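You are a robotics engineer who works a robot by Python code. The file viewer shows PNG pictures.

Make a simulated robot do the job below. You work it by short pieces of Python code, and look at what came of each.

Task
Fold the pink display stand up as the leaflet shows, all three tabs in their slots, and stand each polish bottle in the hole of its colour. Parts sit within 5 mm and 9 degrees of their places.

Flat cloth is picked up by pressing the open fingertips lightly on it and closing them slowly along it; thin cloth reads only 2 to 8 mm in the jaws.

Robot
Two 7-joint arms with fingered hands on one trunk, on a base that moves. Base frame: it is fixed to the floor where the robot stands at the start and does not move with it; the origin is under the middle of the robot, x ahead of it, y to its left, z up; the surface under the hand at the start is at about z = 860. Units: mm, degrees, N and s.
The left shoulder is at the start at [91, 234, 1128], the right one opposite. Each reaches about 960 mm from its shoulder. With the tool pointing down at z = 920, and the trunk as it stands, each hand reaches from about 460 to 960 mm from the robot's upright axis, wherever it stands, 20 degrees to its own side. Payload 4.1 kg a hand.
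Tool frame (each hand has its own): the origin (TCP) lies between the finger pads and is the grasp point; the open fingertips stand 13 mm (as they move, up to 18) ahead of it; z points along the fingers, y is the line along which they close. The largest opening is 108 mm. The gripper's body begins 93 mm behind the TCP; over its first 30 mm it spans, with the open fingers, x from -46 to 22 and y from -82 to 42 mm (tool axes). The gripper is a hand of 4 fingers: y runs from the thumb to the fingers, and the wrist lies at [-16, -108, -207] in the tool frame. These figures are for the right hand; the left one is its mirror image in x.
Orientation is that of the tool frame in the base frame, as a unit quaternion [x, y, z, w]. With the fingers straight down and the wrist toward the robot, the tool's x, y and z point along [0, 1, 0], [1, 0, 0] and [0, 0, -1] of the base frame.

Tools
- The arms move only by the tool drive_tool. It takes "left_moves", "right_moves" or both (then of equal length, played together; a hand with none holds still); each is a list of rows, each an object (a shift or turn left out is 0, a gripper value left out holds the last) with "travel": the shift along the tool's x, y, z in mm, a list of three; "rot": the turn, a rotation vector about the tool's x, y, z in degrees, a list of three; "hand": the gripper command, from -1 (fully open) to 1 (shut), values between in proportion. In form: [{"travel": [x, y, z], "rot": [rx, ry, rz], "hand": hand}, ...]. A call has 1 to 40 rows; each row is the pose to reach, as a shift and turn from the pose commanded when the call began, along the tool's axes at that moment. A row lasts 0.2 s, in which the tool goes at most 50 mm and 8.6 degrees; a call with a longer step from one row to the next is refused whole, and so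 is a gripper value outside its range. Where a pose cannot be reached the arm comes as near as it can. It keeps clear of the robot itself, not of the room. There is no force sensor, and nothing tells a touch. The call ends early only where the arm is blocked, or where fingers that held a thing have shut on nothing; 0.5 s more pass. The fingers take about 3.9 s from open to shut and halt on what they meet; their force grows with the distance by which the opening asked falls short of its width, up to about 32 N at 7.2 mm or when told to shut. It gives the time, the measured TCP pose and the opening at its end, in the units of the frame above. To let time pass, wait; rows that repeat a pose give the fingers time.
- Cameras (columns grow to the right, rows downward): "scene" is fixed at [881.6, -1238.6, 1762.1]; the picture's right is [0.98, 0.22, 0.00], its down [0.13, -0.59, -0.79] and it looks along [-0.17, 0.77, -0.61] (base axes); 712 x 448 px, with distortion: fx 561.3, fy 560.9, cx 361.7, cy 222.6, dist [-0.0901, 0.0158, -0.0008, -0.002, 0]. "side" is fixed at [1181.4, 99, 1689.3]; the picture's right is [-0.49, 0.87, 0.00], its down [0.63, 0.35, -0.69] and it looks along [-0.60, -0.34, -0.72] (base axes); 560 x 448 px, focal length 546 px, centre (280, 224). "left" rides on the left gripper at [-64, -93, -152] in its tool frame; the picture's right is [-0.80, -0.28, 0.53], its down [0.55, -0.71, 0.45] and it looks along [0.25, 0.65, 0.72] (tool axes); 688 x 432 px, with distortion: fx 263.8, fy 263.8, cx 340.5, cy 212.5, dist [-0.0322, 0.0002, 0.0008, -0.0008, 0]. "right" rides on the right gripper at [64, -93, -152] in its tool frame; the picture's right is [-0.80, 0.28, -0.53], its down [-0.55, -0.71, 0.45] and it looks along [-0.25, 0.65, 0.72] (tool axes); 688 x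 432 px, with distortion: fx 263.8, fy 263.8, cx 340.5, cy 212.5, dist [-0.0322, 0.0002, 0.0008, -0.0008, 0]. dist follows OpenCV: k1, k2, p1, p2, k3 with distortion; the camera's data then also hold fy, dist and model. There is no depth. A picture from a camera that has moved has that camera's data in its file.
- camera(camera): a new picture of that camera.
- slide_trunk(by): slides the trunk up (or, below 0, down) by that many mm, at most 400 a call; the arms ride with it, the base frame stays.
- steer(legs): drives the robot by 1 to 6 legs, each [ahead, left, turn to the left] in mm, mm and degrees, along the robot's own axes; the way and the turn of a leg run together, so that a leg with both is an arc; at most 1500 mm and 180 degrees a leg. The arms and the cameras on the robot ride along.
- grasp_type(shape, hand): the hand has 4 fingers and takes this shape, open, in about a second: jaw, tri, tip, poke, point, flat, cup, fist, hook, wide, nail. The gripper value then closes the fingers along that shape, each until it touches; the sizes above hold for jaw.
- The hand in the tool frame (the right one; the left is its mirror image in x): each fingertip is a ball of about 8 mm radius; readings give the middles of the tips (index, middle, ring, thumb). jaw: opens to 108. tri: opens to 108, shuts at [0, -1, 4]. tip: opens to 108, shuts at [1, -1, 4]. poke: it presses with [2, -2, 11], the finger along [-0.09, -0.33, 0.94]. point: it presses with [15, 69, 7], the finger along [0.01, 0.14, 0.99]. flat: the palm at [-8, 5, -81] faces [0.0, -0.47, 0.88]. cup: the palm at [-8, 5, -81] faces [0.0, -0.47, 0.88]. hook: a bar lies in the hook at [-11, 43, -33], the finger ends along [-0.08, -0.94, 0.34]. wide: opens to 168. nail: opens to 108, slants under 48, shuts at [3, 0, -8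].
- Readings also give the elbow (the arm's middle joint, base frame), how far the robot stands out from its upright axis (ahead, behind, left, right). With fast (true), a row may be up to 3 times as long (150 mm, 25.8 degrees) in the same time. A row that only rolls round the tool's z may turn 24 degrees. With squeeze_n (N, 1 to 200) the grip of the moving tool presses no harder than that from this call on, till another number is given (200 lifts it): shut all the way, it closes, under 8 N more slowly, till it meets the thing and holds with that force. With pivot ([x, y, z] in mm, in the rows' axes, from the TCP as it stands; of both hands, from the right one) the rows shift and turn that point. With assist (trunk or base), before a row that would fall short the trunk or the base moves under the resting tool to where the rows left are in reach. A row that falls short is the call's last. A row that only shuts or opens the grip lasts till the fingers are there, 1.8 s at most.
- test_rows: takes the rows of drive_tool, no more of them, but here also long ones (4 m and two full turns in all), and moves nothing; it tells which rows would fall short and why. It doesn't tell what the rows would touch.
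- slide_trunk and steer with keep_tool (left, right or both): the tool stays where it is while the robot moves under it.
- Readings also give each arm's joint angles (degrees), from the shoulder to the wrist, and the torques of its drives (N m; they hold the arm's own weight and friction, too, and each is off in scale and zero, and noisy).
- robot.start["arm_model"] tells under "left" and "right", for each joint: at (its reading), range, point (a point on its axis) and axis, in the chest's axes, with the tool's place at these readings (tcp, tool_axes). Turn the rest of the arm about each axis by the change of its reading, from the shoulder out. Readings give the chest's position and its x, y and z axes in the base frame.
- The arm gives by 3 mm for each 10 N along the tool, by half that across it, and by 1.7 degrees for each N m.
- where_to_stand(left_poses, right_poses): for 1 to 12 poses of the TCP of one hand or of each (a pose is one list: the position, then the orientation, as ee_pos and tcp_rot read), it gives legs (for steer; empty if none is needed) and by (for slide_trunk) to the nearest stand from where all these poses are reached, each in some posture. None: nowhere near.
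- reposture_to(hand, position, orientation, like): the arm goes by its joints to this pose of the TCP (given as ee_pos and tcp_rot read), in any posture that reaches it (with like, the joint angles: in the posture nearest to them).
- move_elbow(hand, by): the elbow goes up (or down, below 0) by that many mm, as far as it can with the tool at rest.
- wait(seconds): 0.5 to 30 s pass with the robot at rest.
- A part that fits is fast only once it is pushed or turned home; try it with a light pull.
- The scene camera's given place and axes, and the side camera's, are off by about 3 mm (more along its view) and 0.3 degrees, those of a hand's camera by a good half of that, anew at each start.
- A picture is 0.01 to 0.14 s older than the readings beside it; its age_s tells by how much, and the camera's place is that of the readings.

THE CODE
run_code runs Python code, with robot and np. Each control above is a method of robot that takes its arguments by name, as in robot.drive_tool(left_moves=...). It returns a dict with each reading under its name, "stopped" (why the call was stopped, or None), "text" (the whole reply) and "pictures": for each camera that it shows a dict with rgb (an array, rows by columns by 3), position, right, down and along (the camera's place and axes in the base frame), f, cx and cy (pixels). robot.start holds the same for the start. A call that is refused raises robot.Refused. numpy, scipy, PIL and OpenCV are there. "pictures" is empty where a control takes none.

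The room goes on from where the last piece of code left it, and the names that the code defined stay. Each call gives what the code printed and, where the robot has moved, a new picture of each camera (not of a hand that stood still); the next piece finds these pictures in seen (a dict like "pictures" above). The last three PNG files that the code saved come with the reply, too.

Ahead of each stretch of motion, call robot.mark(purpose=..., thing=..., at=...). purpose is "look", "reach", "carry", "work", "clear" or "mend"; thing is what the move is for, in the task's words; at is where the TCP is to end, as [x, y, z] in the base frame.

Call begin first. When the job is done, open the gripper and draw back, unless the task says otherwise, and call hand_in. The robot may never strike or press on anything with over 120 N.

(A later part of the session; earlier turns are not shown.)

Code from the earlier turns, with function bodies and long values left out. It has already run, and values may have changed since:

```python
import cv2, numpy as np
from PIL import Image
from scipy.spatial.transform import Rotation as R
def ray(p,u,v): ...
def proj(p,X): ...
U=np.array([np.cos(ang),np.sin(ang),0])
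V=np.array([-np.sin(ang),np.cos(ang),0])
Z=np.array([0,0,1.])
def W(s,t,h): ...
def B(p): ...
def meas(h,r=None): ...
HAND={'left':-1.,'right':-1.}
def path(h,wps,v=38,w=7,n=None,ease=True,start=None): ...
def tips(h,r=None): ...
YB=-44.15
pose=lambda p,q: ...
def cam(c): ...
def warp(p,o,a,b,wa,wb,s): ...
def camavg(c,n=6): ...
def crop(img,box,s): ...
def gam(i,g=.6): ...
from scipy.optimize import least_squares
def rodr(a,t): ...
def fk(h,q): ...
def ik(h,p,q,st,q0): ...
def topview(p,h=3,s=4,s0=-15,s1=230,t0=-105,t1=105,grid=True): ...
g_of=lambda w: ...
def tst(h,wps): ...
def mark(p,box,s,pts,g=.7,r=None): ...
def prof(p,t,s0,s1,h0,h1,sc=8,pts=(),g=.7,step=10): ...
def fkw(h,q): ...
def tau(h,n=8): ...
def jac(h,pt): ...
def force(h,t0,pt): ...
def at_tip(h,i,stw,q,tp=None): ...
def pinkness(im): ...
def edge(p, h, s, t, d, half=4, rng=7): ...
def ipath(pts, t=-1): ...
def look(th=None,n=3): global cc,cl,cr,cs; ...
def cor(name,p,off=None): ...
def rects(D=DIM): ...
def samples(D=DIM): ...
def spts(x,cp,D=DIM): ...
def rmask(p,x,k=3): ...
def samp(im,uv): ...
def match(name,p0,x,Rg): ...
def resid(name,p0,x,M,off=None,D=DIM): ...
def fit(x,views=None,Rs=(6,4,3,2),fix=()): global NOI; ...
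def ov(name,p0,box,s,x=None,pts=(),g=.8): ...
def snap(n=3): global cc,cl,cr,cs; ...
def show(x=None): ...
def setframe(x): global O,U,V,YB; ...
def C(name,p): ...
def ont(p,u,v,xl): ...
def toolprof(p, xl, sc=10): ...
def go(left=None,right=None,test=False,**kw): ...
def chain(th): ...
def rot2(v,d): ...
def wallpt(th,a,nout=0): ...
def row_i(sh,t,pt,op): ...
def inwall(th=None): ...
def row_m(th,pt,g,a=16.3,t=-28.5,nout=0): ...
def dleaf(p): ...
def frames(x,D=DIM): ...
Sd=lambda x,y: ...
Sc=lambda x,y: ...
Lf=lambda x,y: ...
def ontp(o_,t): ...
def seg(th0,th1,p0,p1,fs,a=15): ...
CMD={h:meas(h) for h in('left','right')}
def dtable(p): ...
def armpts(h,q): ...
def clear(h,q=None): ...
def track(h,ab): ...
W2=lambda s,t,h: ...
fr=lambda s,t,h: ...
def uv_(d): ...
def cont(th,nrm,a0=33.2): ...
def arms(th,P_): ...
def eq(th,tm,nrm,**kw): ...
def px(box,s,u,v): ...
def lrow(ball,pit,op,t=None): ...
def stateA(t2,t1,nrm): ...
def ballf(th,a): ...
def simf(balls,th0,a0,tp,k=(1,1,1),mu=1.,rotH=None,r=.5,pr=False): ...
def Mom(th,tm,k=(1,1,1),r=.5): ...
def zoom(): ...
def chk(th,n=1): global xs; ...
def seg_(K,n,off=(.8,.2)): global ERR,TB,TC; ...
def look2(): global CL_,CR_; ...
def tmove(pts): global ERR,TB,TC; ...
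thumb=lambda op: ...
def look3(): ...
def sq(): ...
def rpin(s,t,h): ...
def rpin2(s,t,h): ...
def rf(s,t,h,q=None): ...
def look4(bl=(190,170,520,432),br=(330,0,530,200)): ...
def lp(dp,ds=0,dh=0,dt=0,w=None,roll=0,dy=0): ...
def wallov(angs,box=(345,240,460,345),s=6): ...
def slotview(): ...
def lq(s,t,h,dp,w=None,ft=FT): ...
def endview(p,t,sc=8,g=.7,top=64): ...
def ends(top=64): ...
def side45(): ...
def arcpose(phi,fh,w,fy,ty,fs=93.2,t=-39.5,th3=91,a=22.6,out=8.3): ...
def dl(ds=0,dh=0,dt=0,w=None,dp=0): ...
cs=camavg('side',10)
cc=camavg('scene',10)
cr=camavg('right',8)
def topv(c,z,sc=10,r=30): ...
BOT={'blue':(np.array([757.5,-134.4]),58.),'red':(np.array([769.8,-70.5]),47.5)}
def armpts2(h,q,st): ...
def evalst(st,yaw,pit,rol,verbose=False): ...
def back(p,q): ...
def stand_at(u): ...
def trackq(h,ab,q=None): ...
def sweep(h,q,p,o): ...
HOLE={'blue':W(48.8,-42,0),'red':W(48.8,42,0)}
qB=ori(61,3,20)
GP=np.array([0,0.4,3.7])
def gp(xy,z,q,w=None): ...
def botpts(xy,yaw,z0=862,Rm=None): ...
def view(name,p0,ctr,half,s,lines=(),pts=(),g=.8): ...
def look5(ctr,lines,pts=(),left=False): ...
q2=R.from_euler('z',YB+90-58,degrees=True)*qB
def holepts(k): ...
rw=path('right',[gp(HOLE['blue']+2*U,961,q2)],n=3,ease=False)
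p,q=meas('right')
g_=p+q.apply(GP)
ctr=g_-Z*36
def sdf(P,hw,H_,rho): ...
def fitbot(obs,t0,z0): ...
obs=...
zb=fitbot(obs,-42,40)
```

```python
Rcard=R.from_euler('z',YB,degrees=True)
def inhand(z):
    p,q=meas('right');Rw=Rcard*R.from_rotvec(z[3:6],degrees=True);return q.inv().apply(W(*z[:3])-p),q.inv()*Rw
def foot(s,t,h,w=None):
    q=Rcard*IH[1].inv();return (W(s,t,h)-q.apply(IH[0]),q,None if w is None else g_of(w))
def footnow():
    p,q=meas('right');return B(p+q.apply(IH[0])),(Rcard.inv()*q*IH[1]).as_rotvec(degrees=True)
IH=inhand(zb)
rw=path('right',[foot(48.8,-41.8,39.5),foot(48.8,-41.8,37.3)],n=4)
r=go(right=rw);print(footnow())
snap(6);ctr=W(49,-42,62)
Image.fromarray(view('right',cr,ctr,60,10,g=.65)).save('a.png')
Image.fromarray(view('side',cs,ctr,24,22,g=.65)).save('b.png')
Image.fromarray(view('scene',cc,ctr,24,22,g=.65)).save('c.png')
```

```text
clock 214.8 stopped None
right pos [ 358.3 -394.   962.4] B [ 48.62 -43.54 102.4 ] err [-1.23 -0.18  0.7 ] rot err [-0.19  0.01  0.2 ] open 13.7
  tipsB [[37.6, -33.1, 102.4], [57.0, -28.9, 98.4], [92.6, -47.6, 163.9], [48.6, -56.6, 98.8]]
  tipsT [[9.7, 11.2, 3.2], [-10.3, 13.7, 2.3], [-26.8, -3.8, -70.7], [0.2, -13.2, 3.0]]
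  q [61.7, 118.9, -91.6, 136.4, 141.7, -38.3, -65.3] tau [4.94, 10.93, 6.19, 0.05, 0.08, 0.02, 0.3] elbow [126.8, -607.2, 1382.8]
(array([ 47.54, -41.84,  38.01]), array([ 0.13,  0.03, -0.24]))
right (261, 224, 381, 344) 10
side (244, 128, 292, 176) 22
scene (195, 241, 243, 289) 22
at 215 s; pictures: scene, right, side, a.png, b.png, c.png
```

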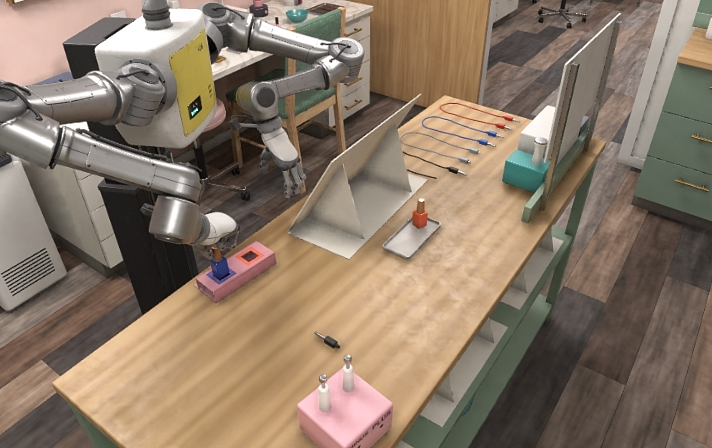

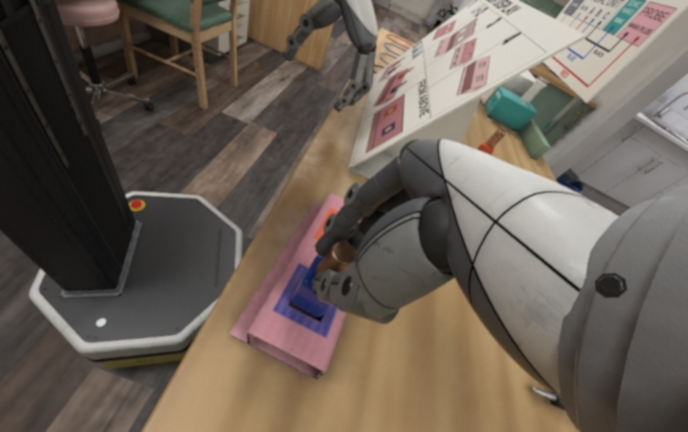

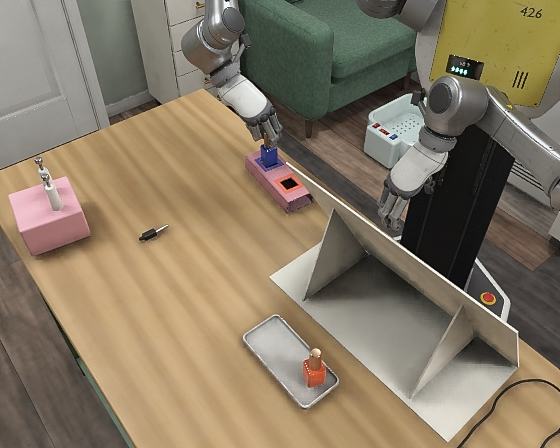

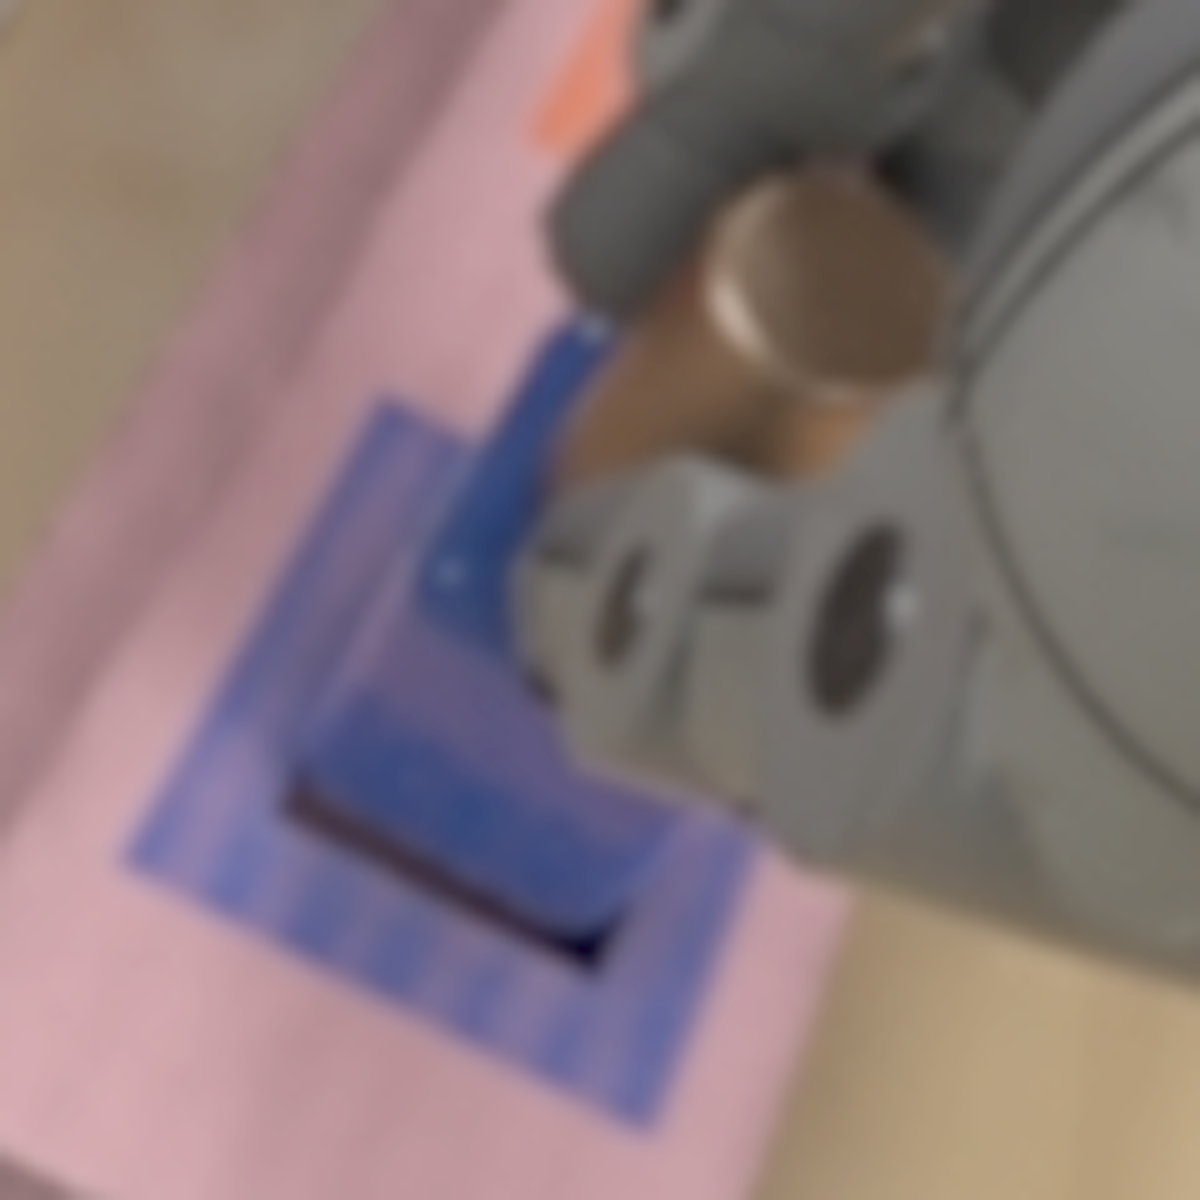

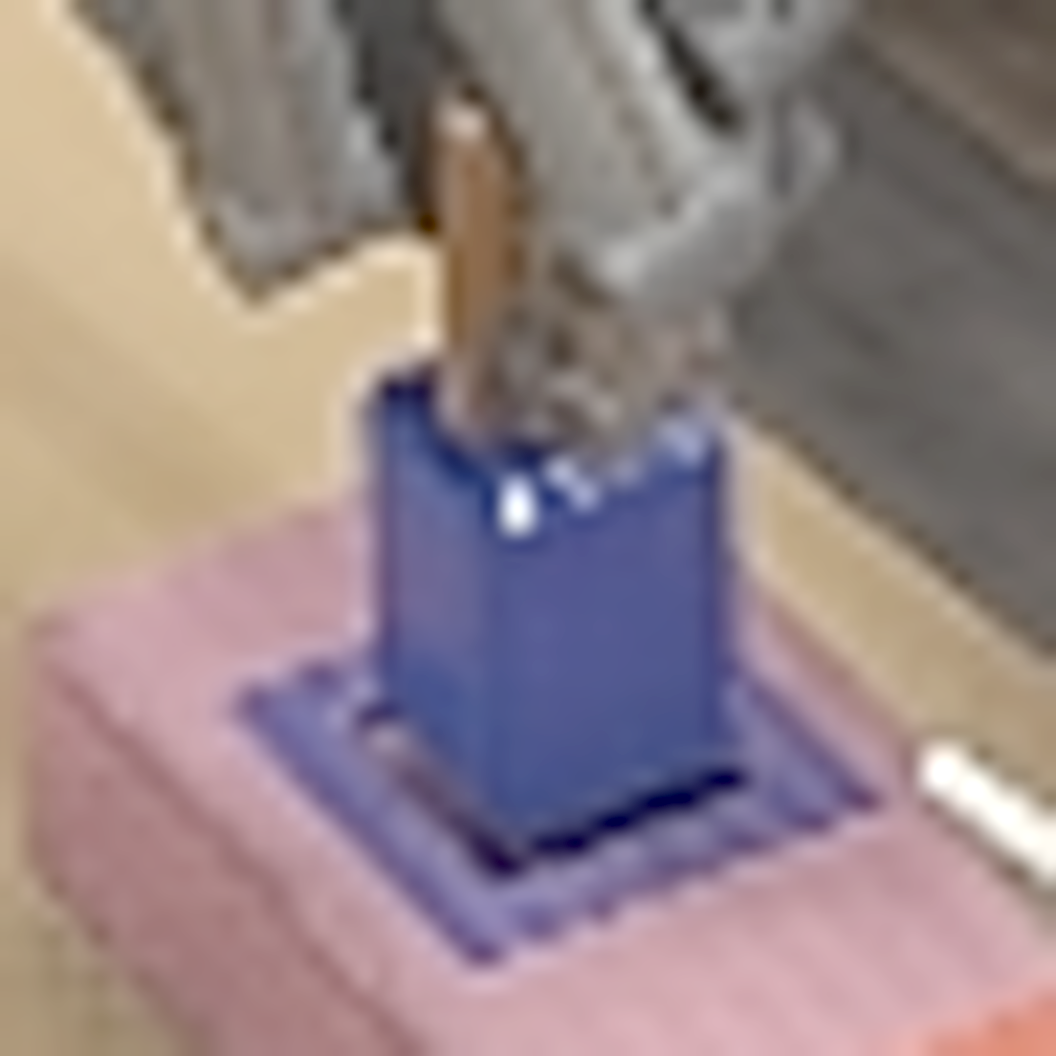

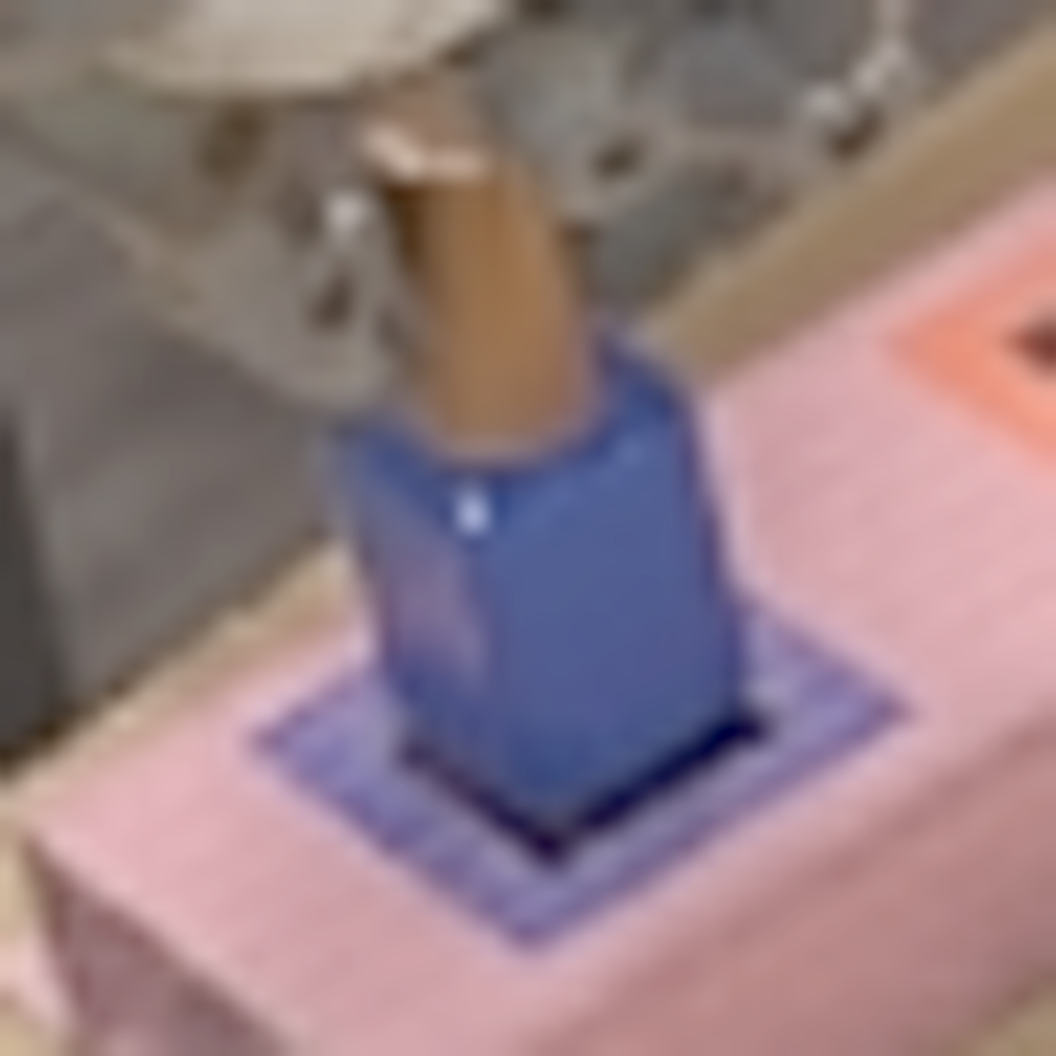

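```python
import inspect
print(footnow(), HOLE, BOT, GP, IH)
print(CMD, HAND)
```

```text
(array([ 47.54, -41.84,  38.01]), array([ 0.13,  0.03, -0.24])) {'blue': array([ 359.2 , -392.73,  860.  ]), 'red': array([ 399.52, -319.04,  860.  ])} {'blue': (array([ 757.5, -134.4]), 58.0), 'red': (array([769.8, -70.5]), 47.5)} [0.  0.4 3.7] (array([-15.15,  -1.85,  62.59]), Rotation.from_matrix(array([[-0.96, -0.09,  0.25],
                            [-0.08,  1.  ,  0.05],
                            [-0.25,  0.03, -0.97]])))
{'left': (array([378.2, -65.1, 937.4]), Rotation.from_matrix(array([[ 0.43,  0.87, -0.26],
                            [ 0.9 , -0.41,  0.13],
                            [ 0.  , -0.29, -0.96]]))), 'right': (array([ 359.47, -394.43,  961.7 ]), Rotation.from_matrix(array([[-0.89,  0.41, -0.21],
                            [ 0.39,  0.91,  0.15],
                            [ 0.25,  0.05, -0.97]])))} {'left': -0.6666666666666667, 'right': 1.0}
at 215 s; pictures: none, as the robot has not moved
```

```python
snap(3)
p,q=meas('right')
ft=p+q.apply(IH[0])
look5(W(48.8,-42,40),[holepts('blue')])
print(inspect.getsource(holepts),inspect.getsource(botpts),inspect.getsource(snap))
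```

```text
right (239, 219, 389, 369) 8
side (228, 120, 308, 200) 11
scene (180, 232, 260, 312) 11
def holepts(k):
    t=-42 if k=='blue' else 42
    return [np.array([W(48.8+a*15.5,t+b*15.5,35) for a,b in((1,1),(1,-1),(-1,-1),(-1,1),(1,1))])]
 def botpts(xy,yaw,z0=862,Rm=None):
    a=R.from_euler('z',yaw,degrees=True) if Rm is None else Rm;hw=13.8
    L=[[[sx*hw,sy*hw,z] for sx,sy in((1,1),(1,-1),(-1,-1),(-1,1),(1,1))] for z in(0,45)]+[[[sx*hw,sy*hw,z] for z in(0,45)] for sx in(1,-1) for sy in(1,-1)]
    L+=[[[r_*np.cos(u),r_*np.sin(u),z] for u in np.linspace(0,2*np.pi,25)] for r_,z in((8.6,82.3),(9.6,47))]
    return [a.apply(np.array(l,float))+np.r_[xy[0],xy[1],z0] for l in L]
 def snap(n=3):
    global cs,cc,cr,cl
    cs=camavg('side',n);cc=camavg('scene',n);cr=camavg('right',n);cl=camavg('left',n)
at 215 s; pictures: a.png, b.png
```

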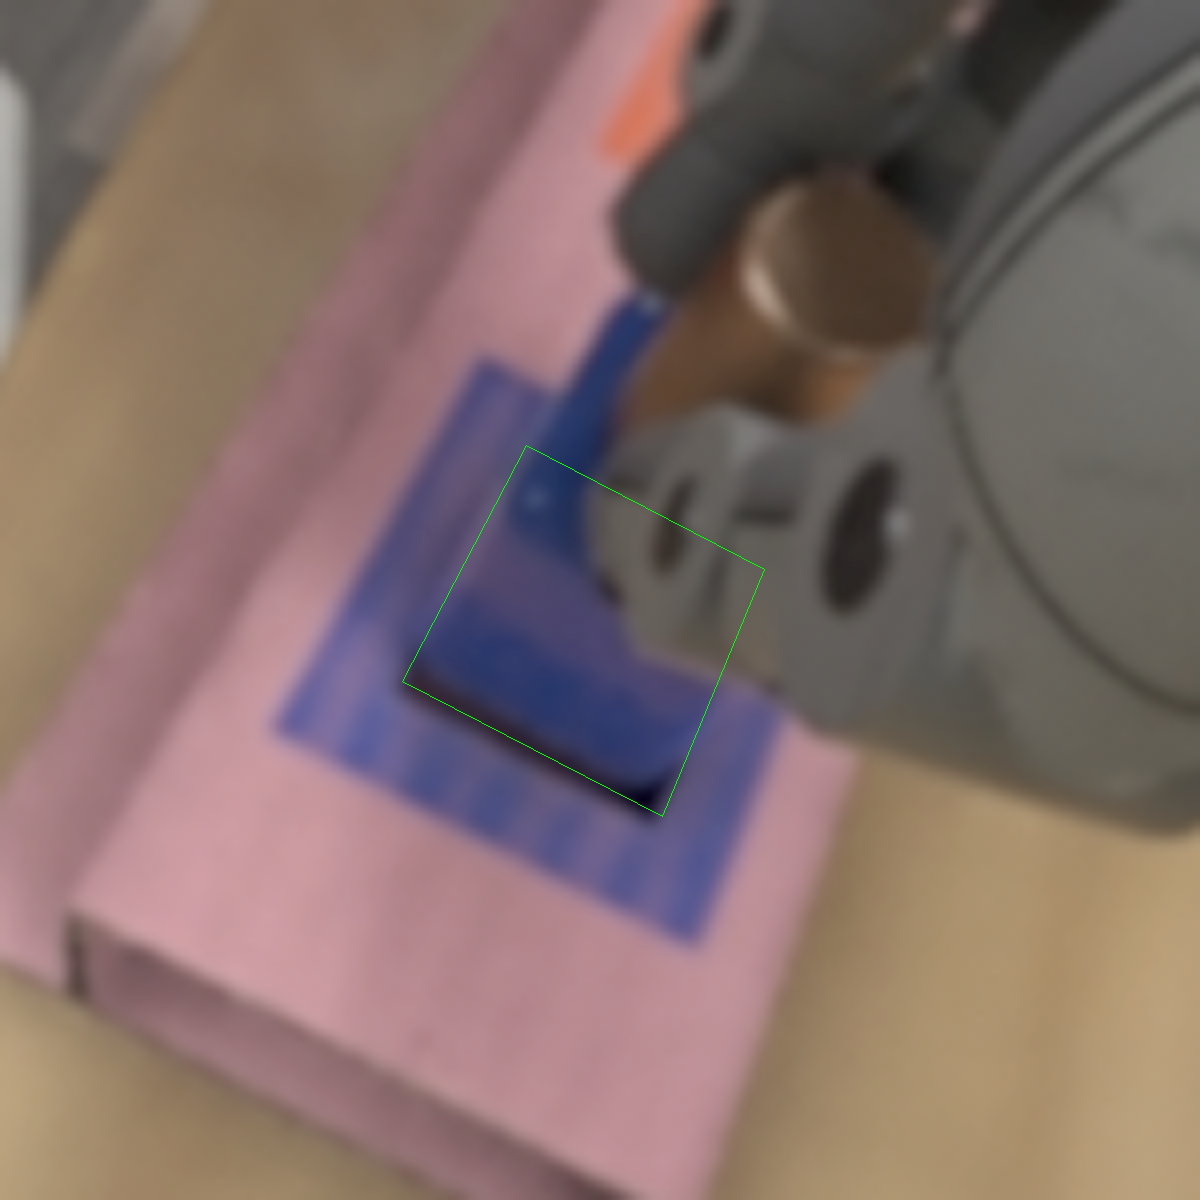

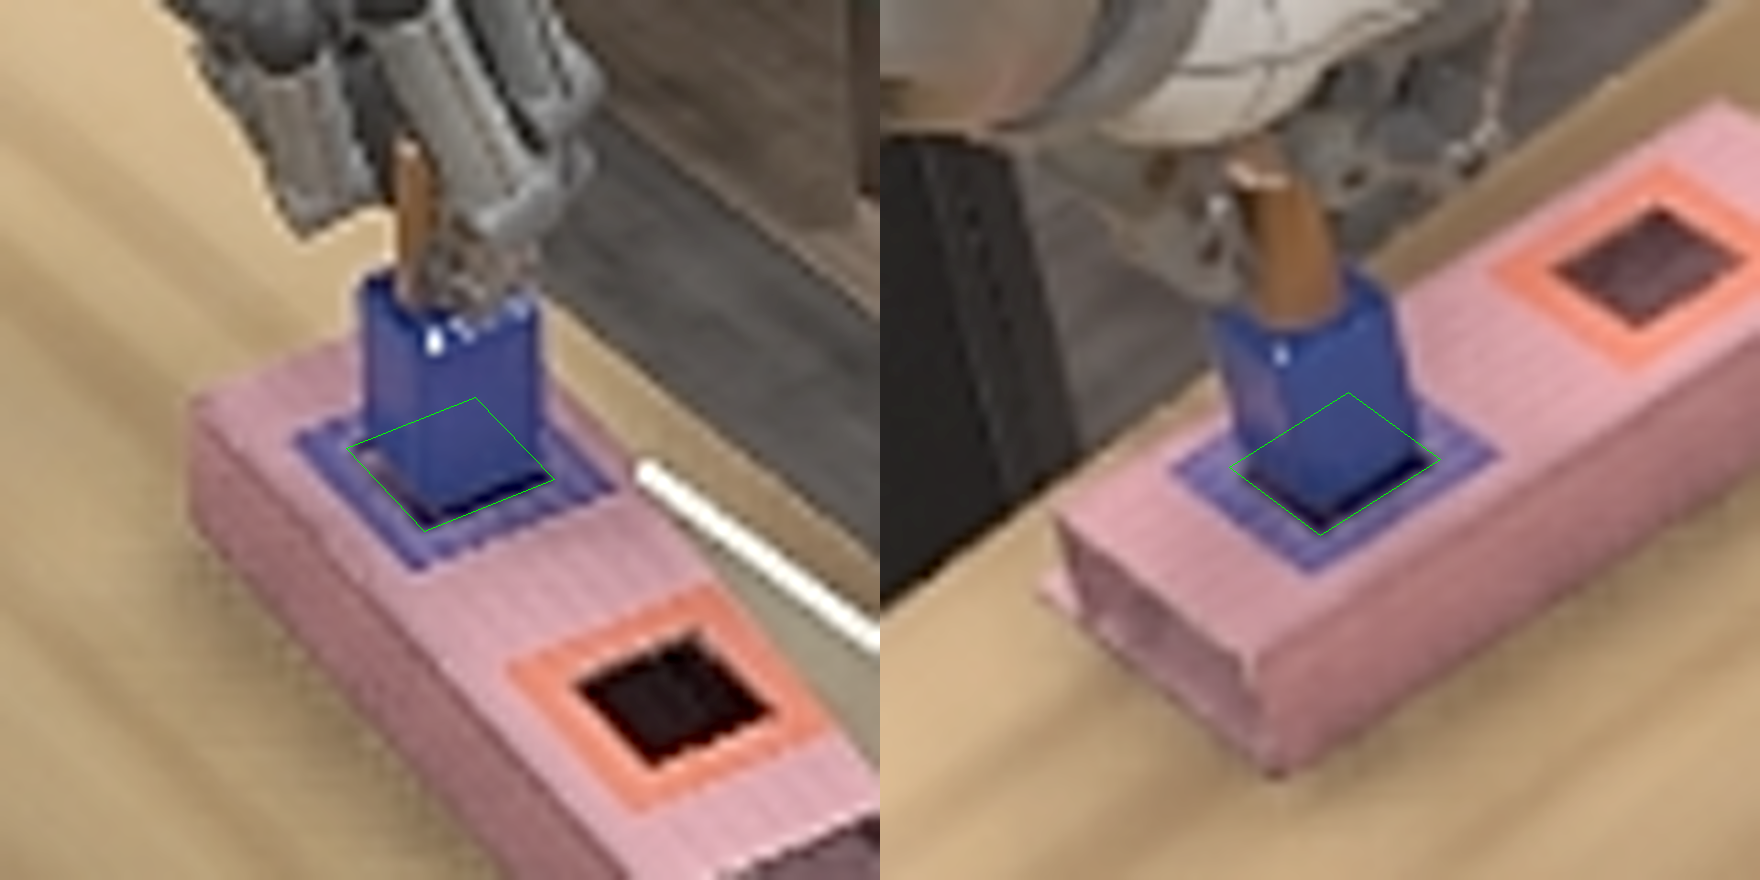

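```python
robot.mark(purpose='carry',thing='blue polish bottle',at=list(foot(49.4,-41.8,2)[0]))
a=foot(49.4,-41.8,36.5);b=foot(49.4,-41.8,33);c=foot(49.4,-41.8,29)
r=go(right=[(a[0],a[1],1.0),(b[0],b[1],1.0),(c[0],c[1],1.0)])
print(footnow())
snap(3)
look5(W(48.8,-42,40),[holepts('blue')[0]])
```

```text
clock 215.9 stopped None
right pos [ 358.6 -393.5  952.9] B [ 48.65 -42.96  92.9 ] err [-1.8  0.4 -0.5] rot err [-0.16  0.12  0.21] open 13.7
  tipsB [[37.7, -32.5, 92.9], [57.0, -28.4, 88.9], [92.8, -47.0, 154.3], [48.6, -56.0, 89.3]]
  tipsT [[9.7, 11.2, 3.2], [-10.3, 13.7, 2.3], [-26.8, -3.8, -70.7], [0.2, -13.2, 3.0]]
  q [61.0, 117.9, -92.4, 135.9, 141.6, -37.2, -66.2] tau [5.27, 12.08, 6.28, 0.34, 0.11, 0.07, 0.34] elbow [132.8, -607.0, 1379.1]
(array([ 47.44, -41.29,  28.51]), array([ 0.1 ,  0.14, -0.23]))
right (241, 214, 391, 364) 8
side (228, 120, 308, 200) 11
scene (180, 232, 260, 312) 11
at 216 s; pictures: scene, right, side, a.png, b.png
```

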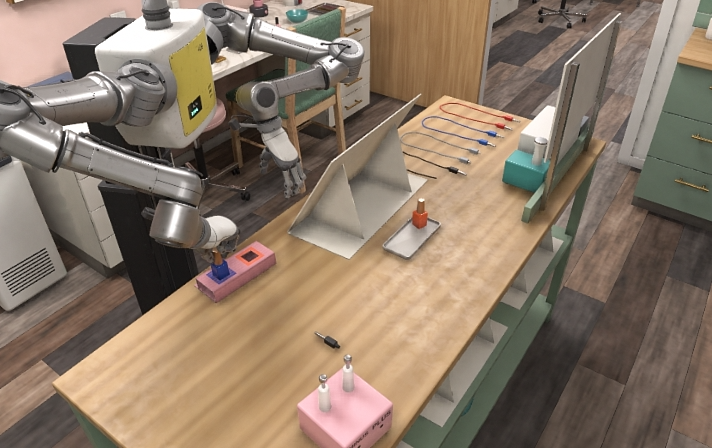

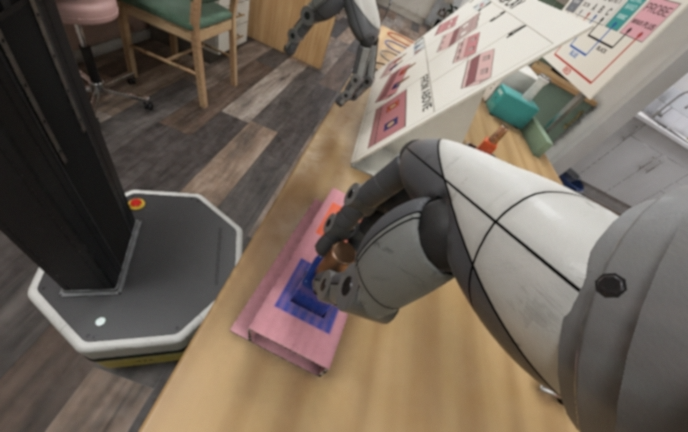

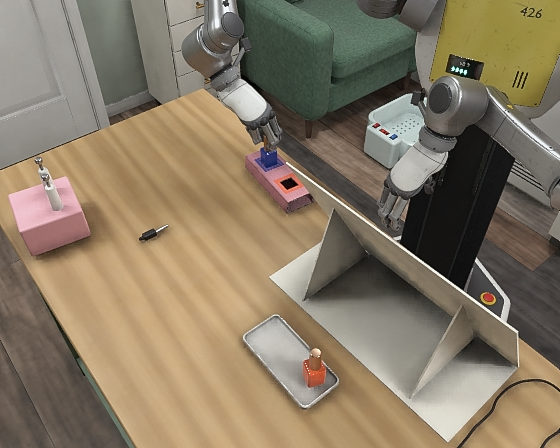

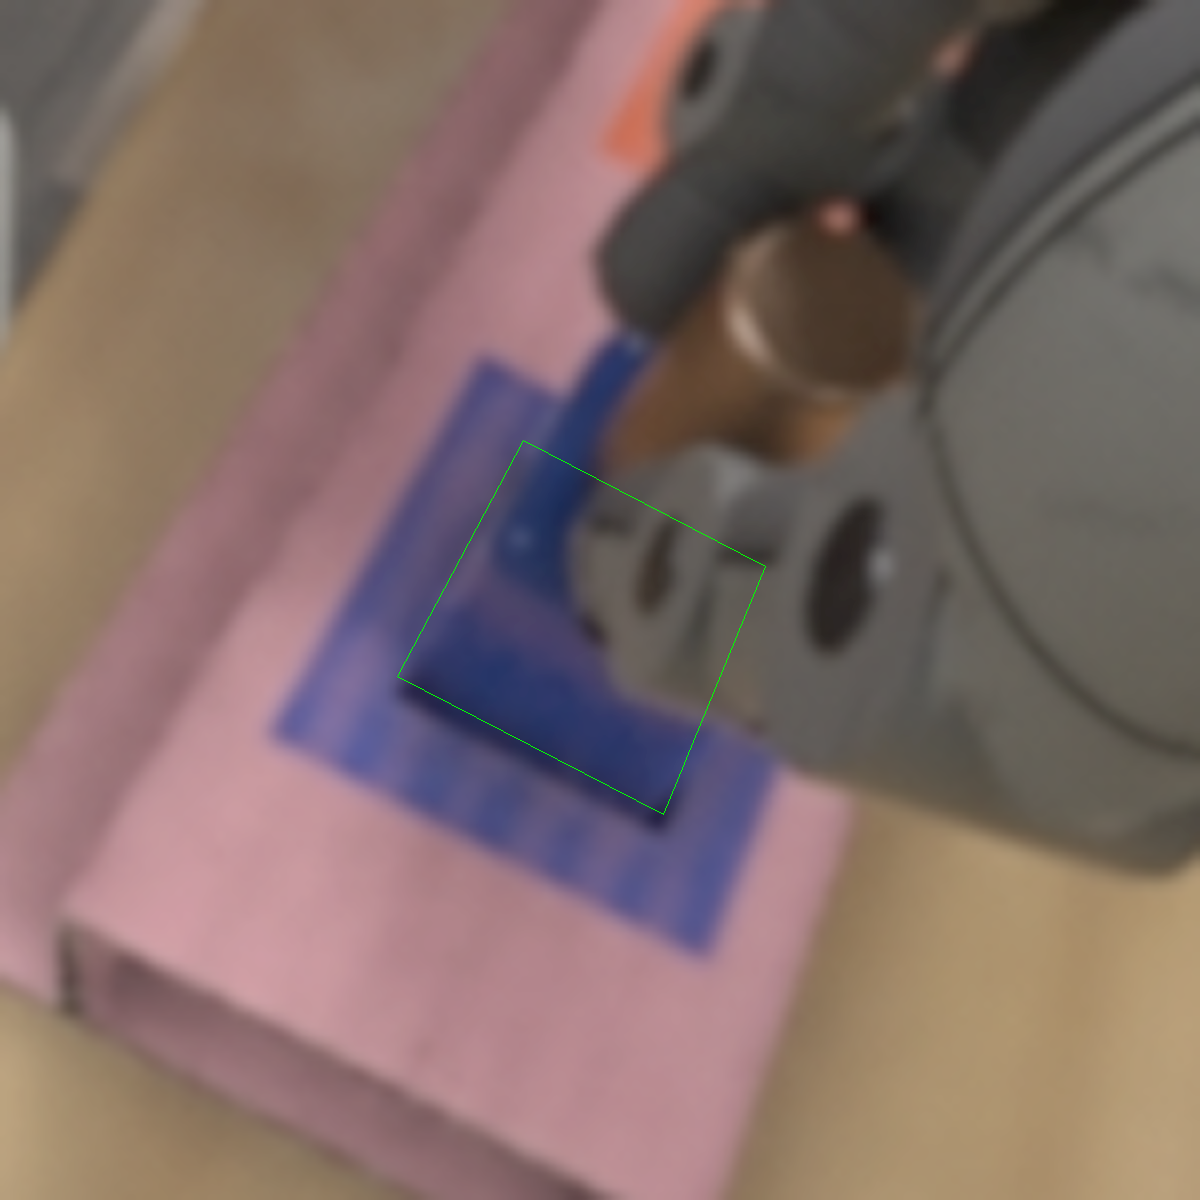

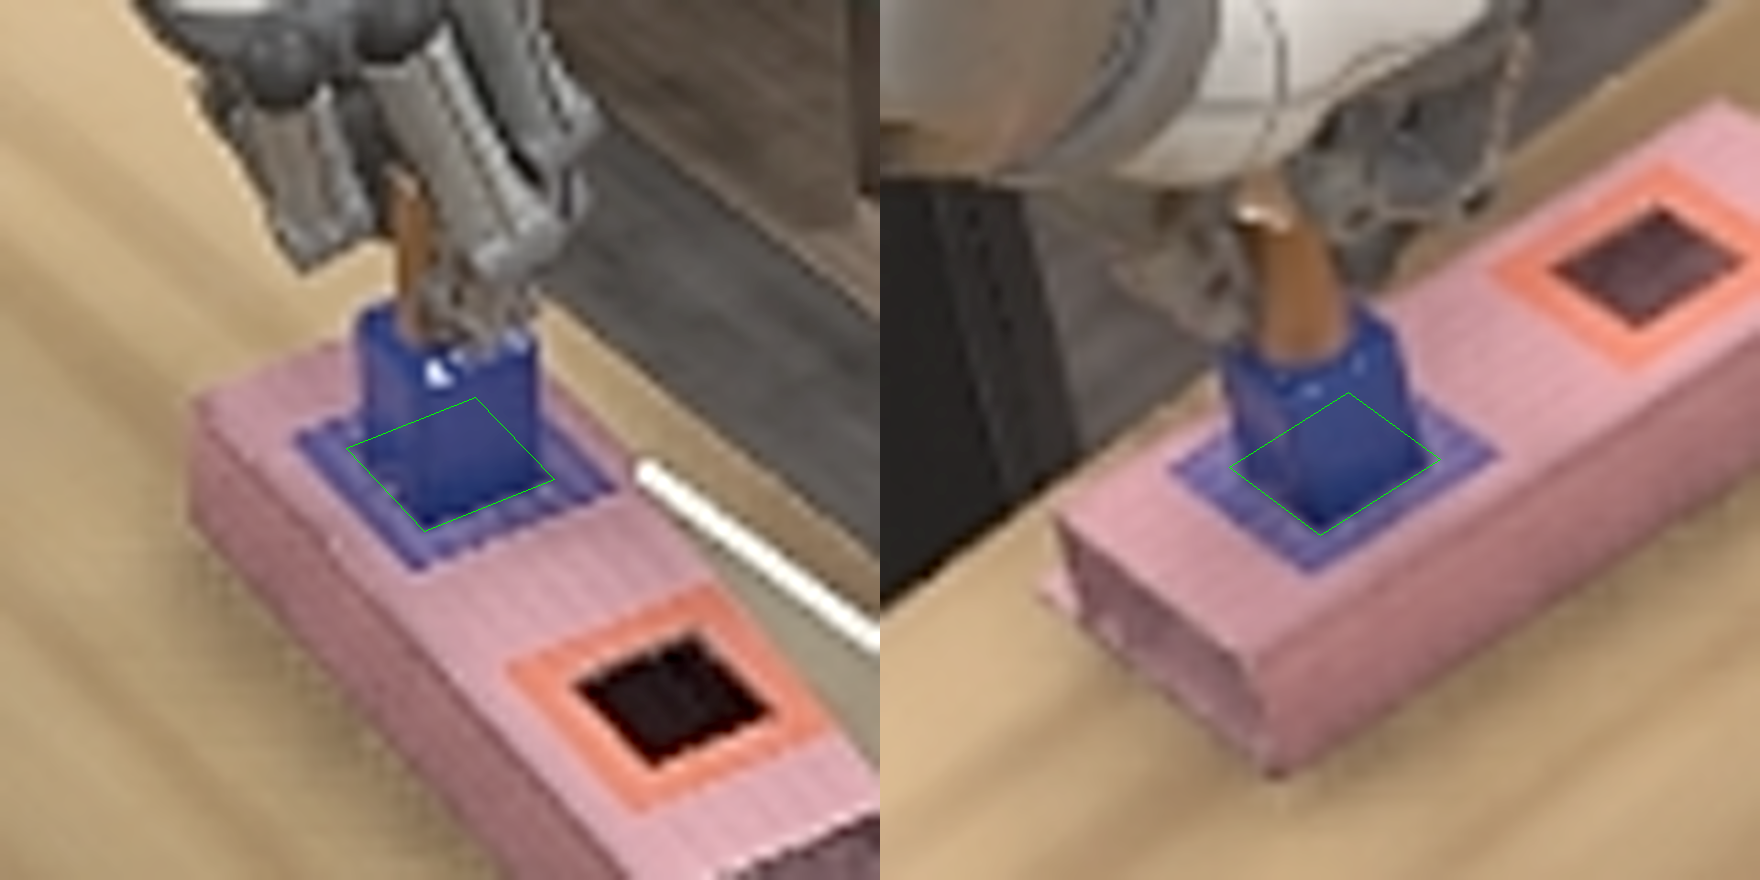

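```python
rr=[foot(49.5,-41.9,h) for h in (25,18,11,6,3.5,2.6)]
r=go(right=[(a[0],a[1],1.0) for a in rr])
print(footnow())
snap(3)
look5(W(48.8,-42,40),[holepts('blue')[0]])
```

```text
clock 217.6 stopped None
right pos [ 357.7 -394.5  927.8] B [ 48.34 -44.27  67.8 ] err [-2.21 -0.81  0.8 ] rot err [ 0.22 -0.2   0.36] open 13.8
  tipsB [[37.4, -33.8, 67.6], [56.7, -29.7, 63.7], [92.1, -47.9, 129.5], [48.3, -57.3, 64.3]]
  tipsT [[9.7, 11.2, 3.2], [-10.3, 13.7, 2.3], [-26.8, -3.8, -70.7], [0.2, -13.2, 3.0]]
  q [58.9, 114.8, -94.2, 134.8, 140.2, -33.7, -67.7] tau [4.76, 12.13, 5.62, -0.06, -0.26, 0.22, 0.18] elbow [150.5, -614.9, 1370.6]
(array([ 47.53, -43.03,   3.39]), array([-0.29, -0.21, -0.3 ]))
right (250, 203, 400, 353) 8
side (228, 120, 308, 200) 11
scene (180, 232, 260, 312) 11
at 218 s; pictures: scene, right, side, a.png, b.png
```

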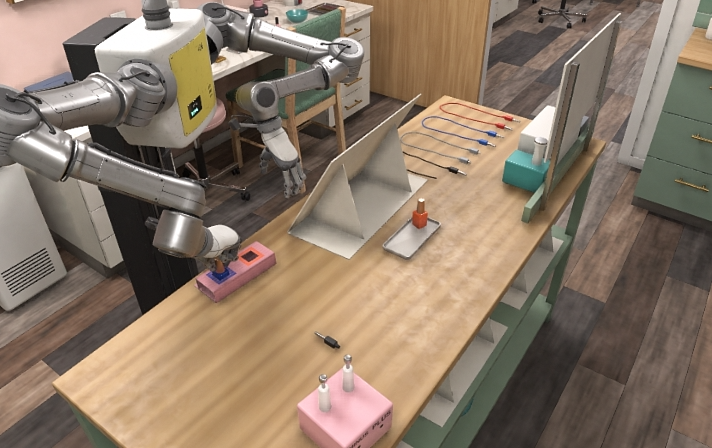

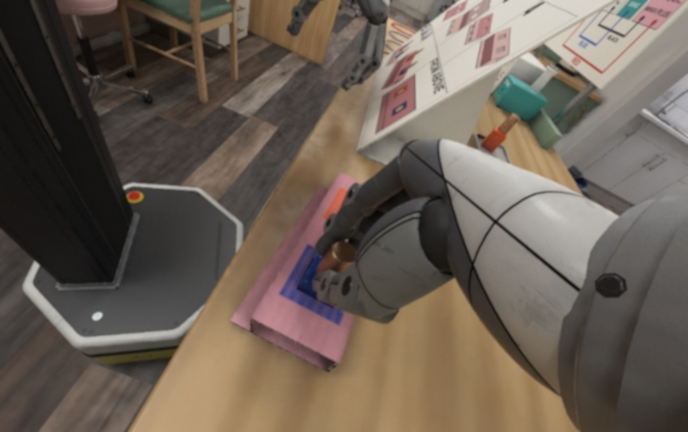

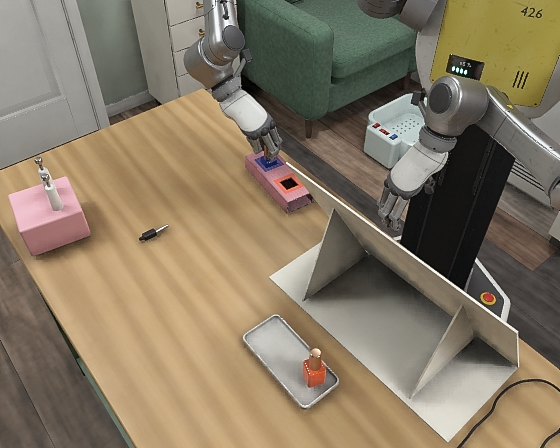

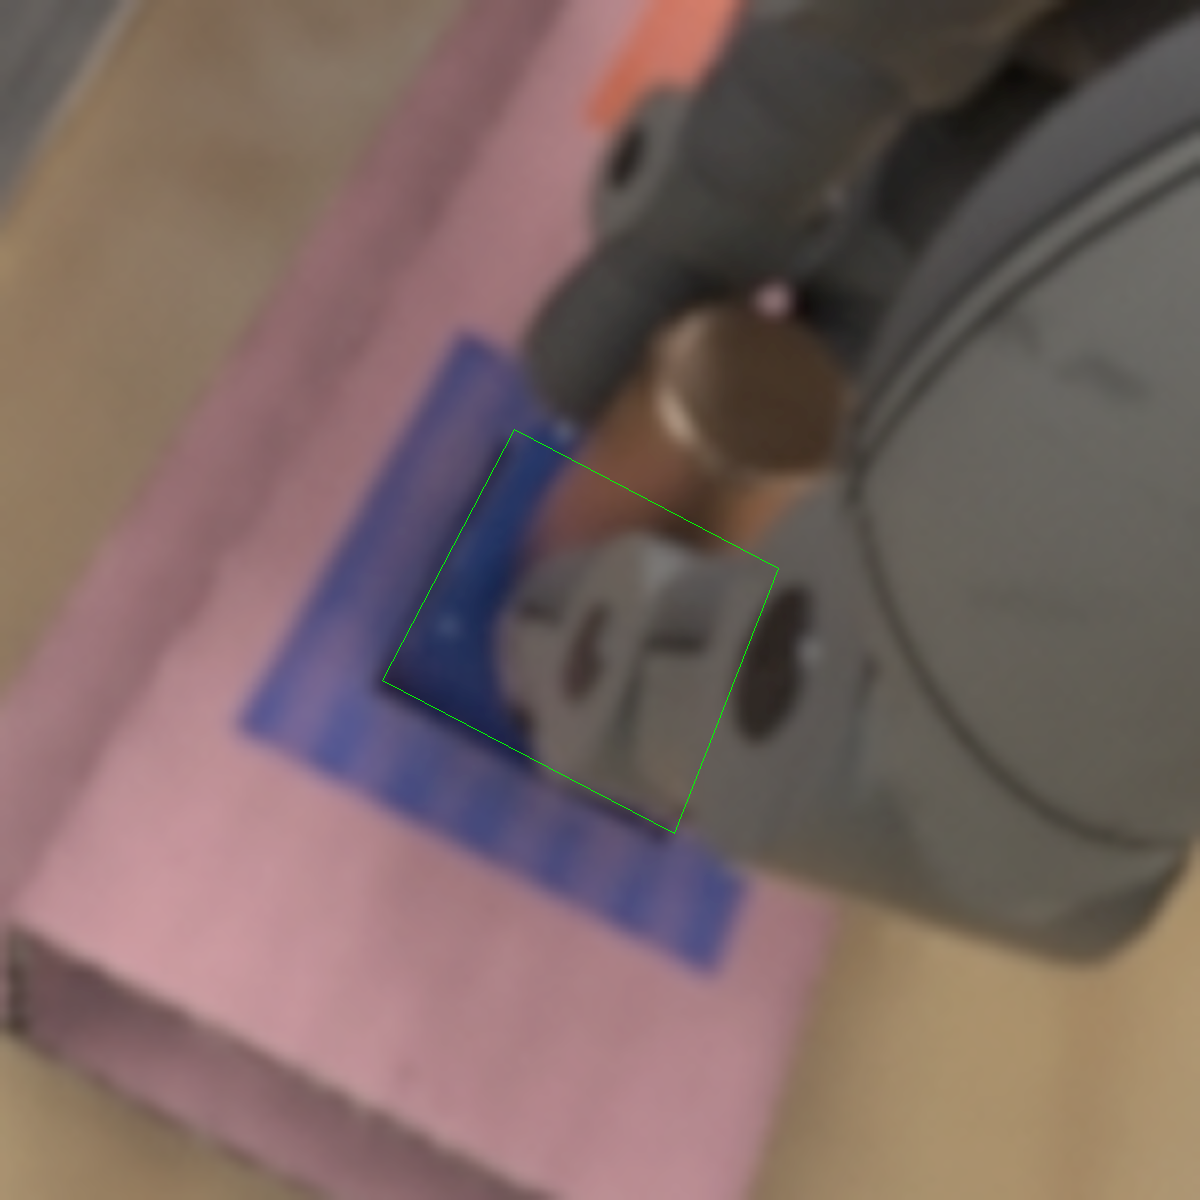

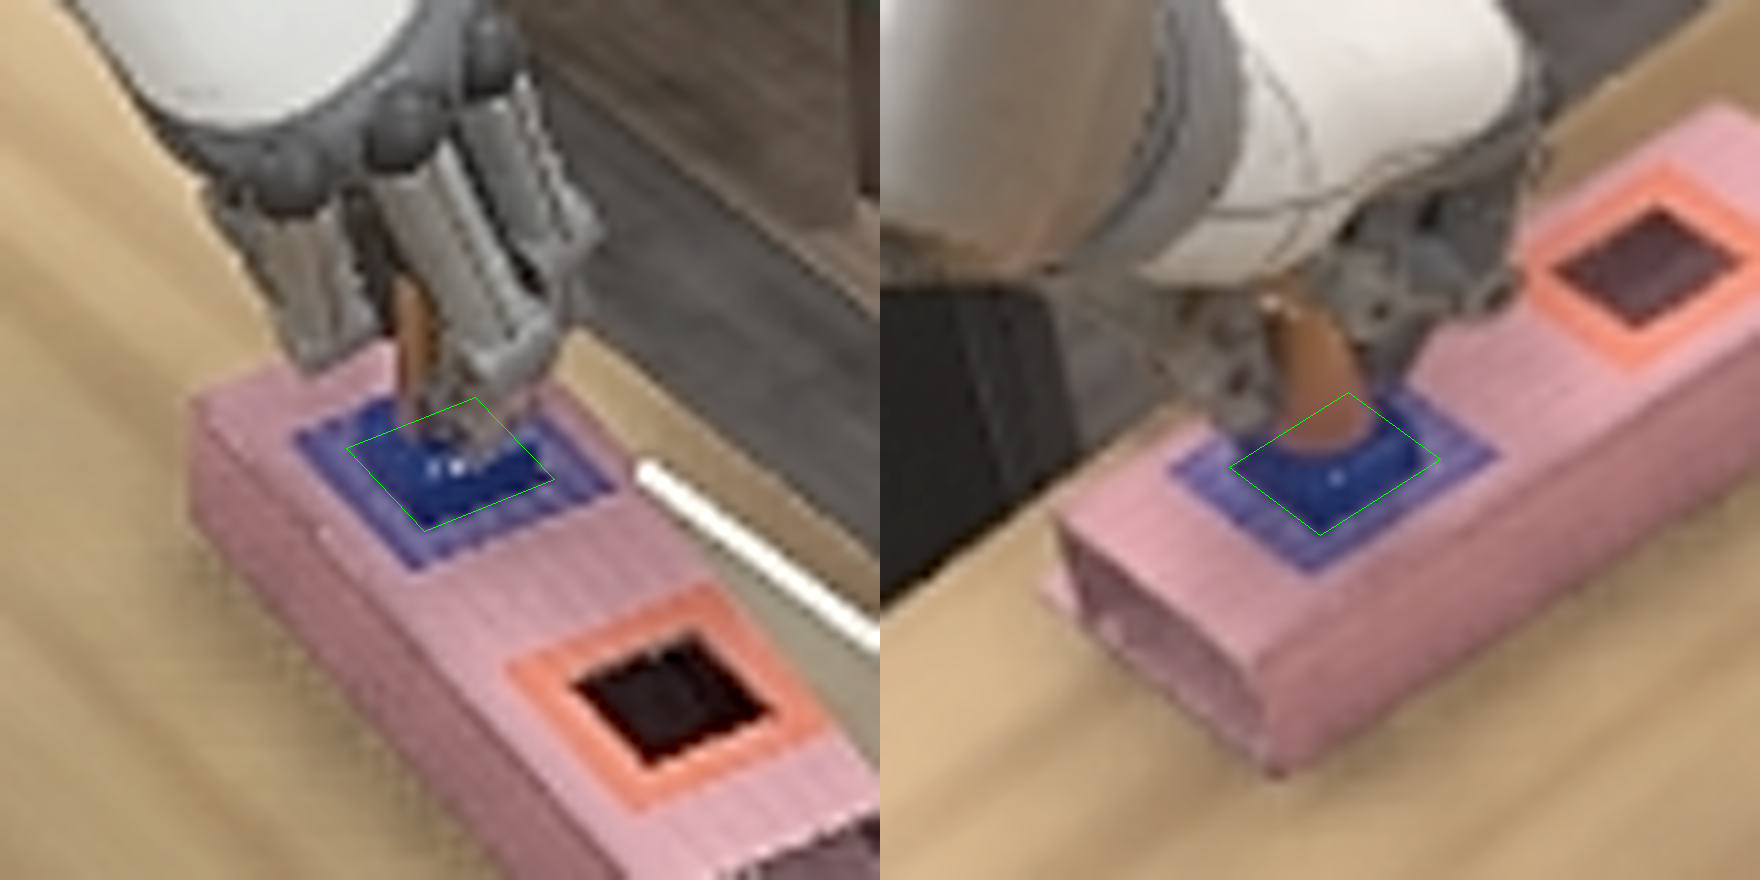

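```python
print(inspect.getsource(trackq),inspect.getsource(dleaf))
p0,q0=CMD['right']
xy=BOT['red'][0]
pa=p0+[0,0,-.7]
HAND_save=HAND['right']
HAND['right']=g_of(42)
wps=[(pa+[0,0,25],q0),(pa+[8,0,50],q0),gp([560,-370],984,qB),gp([705,-255],984,qB),gp(xy+[-8,-25],978,qB),gp(xy,964,qB,42)]
rr=[(pa,q0,1.0),(pa,q0,g_of(42))]+path('right',wps,start=(pa,q0),v=36)
HAND['right']=HAND_save
print(len(rr))
for a in rr: print(a[0].round(1),round(a[2],2))
t=go(right=rr,test=True)
print(t['text'][:600])
```

```text
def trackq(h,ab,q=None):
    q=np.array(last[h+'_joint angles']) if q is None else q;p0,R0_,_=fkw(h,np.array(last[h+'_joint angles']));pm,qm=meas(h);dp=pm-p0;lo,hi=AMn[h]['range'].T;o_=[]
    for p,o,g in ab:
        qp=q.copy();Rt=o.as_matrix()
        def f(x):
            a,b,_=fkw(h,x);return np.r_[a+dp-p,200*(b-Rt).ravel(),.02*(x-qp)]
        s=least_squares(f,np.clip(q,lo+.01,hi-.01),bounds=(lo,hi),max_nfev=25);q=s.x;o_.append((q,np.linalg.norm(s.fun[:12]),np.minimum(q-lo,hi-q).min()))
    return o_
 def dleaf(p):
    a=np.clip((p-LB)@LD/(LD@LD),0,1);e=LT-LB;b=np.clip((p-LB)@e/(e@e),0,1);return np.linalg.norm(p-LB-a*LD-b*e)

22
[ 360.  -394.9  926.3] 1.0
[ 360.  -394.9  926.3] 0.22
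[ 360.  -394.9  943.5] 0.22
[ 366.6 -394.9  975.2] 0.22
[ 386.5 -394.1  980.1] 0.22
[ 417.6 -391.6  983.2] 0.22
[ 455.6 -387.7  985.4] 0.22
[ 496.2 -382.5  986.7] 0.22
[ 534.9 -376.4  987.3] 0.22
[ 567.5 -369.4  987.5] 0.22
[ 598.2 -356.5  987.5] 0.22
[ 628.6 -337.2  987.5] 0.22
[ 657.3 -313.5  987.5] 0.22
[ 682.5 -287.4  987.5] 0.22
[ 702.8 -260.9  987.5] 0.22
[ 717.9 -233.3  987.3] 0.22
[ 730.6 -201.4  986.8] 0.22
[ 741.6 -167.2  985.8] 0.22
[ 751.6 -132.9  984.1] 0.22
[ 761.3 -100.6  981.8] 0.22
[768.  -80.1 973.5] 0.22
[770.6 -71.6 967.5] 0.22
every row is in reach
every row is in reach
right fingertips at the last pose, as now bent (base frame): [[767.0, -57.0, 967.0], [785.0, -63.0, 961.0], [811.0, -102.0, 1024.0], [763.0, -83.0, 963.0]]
at 218 s; pictures: scene, side
```

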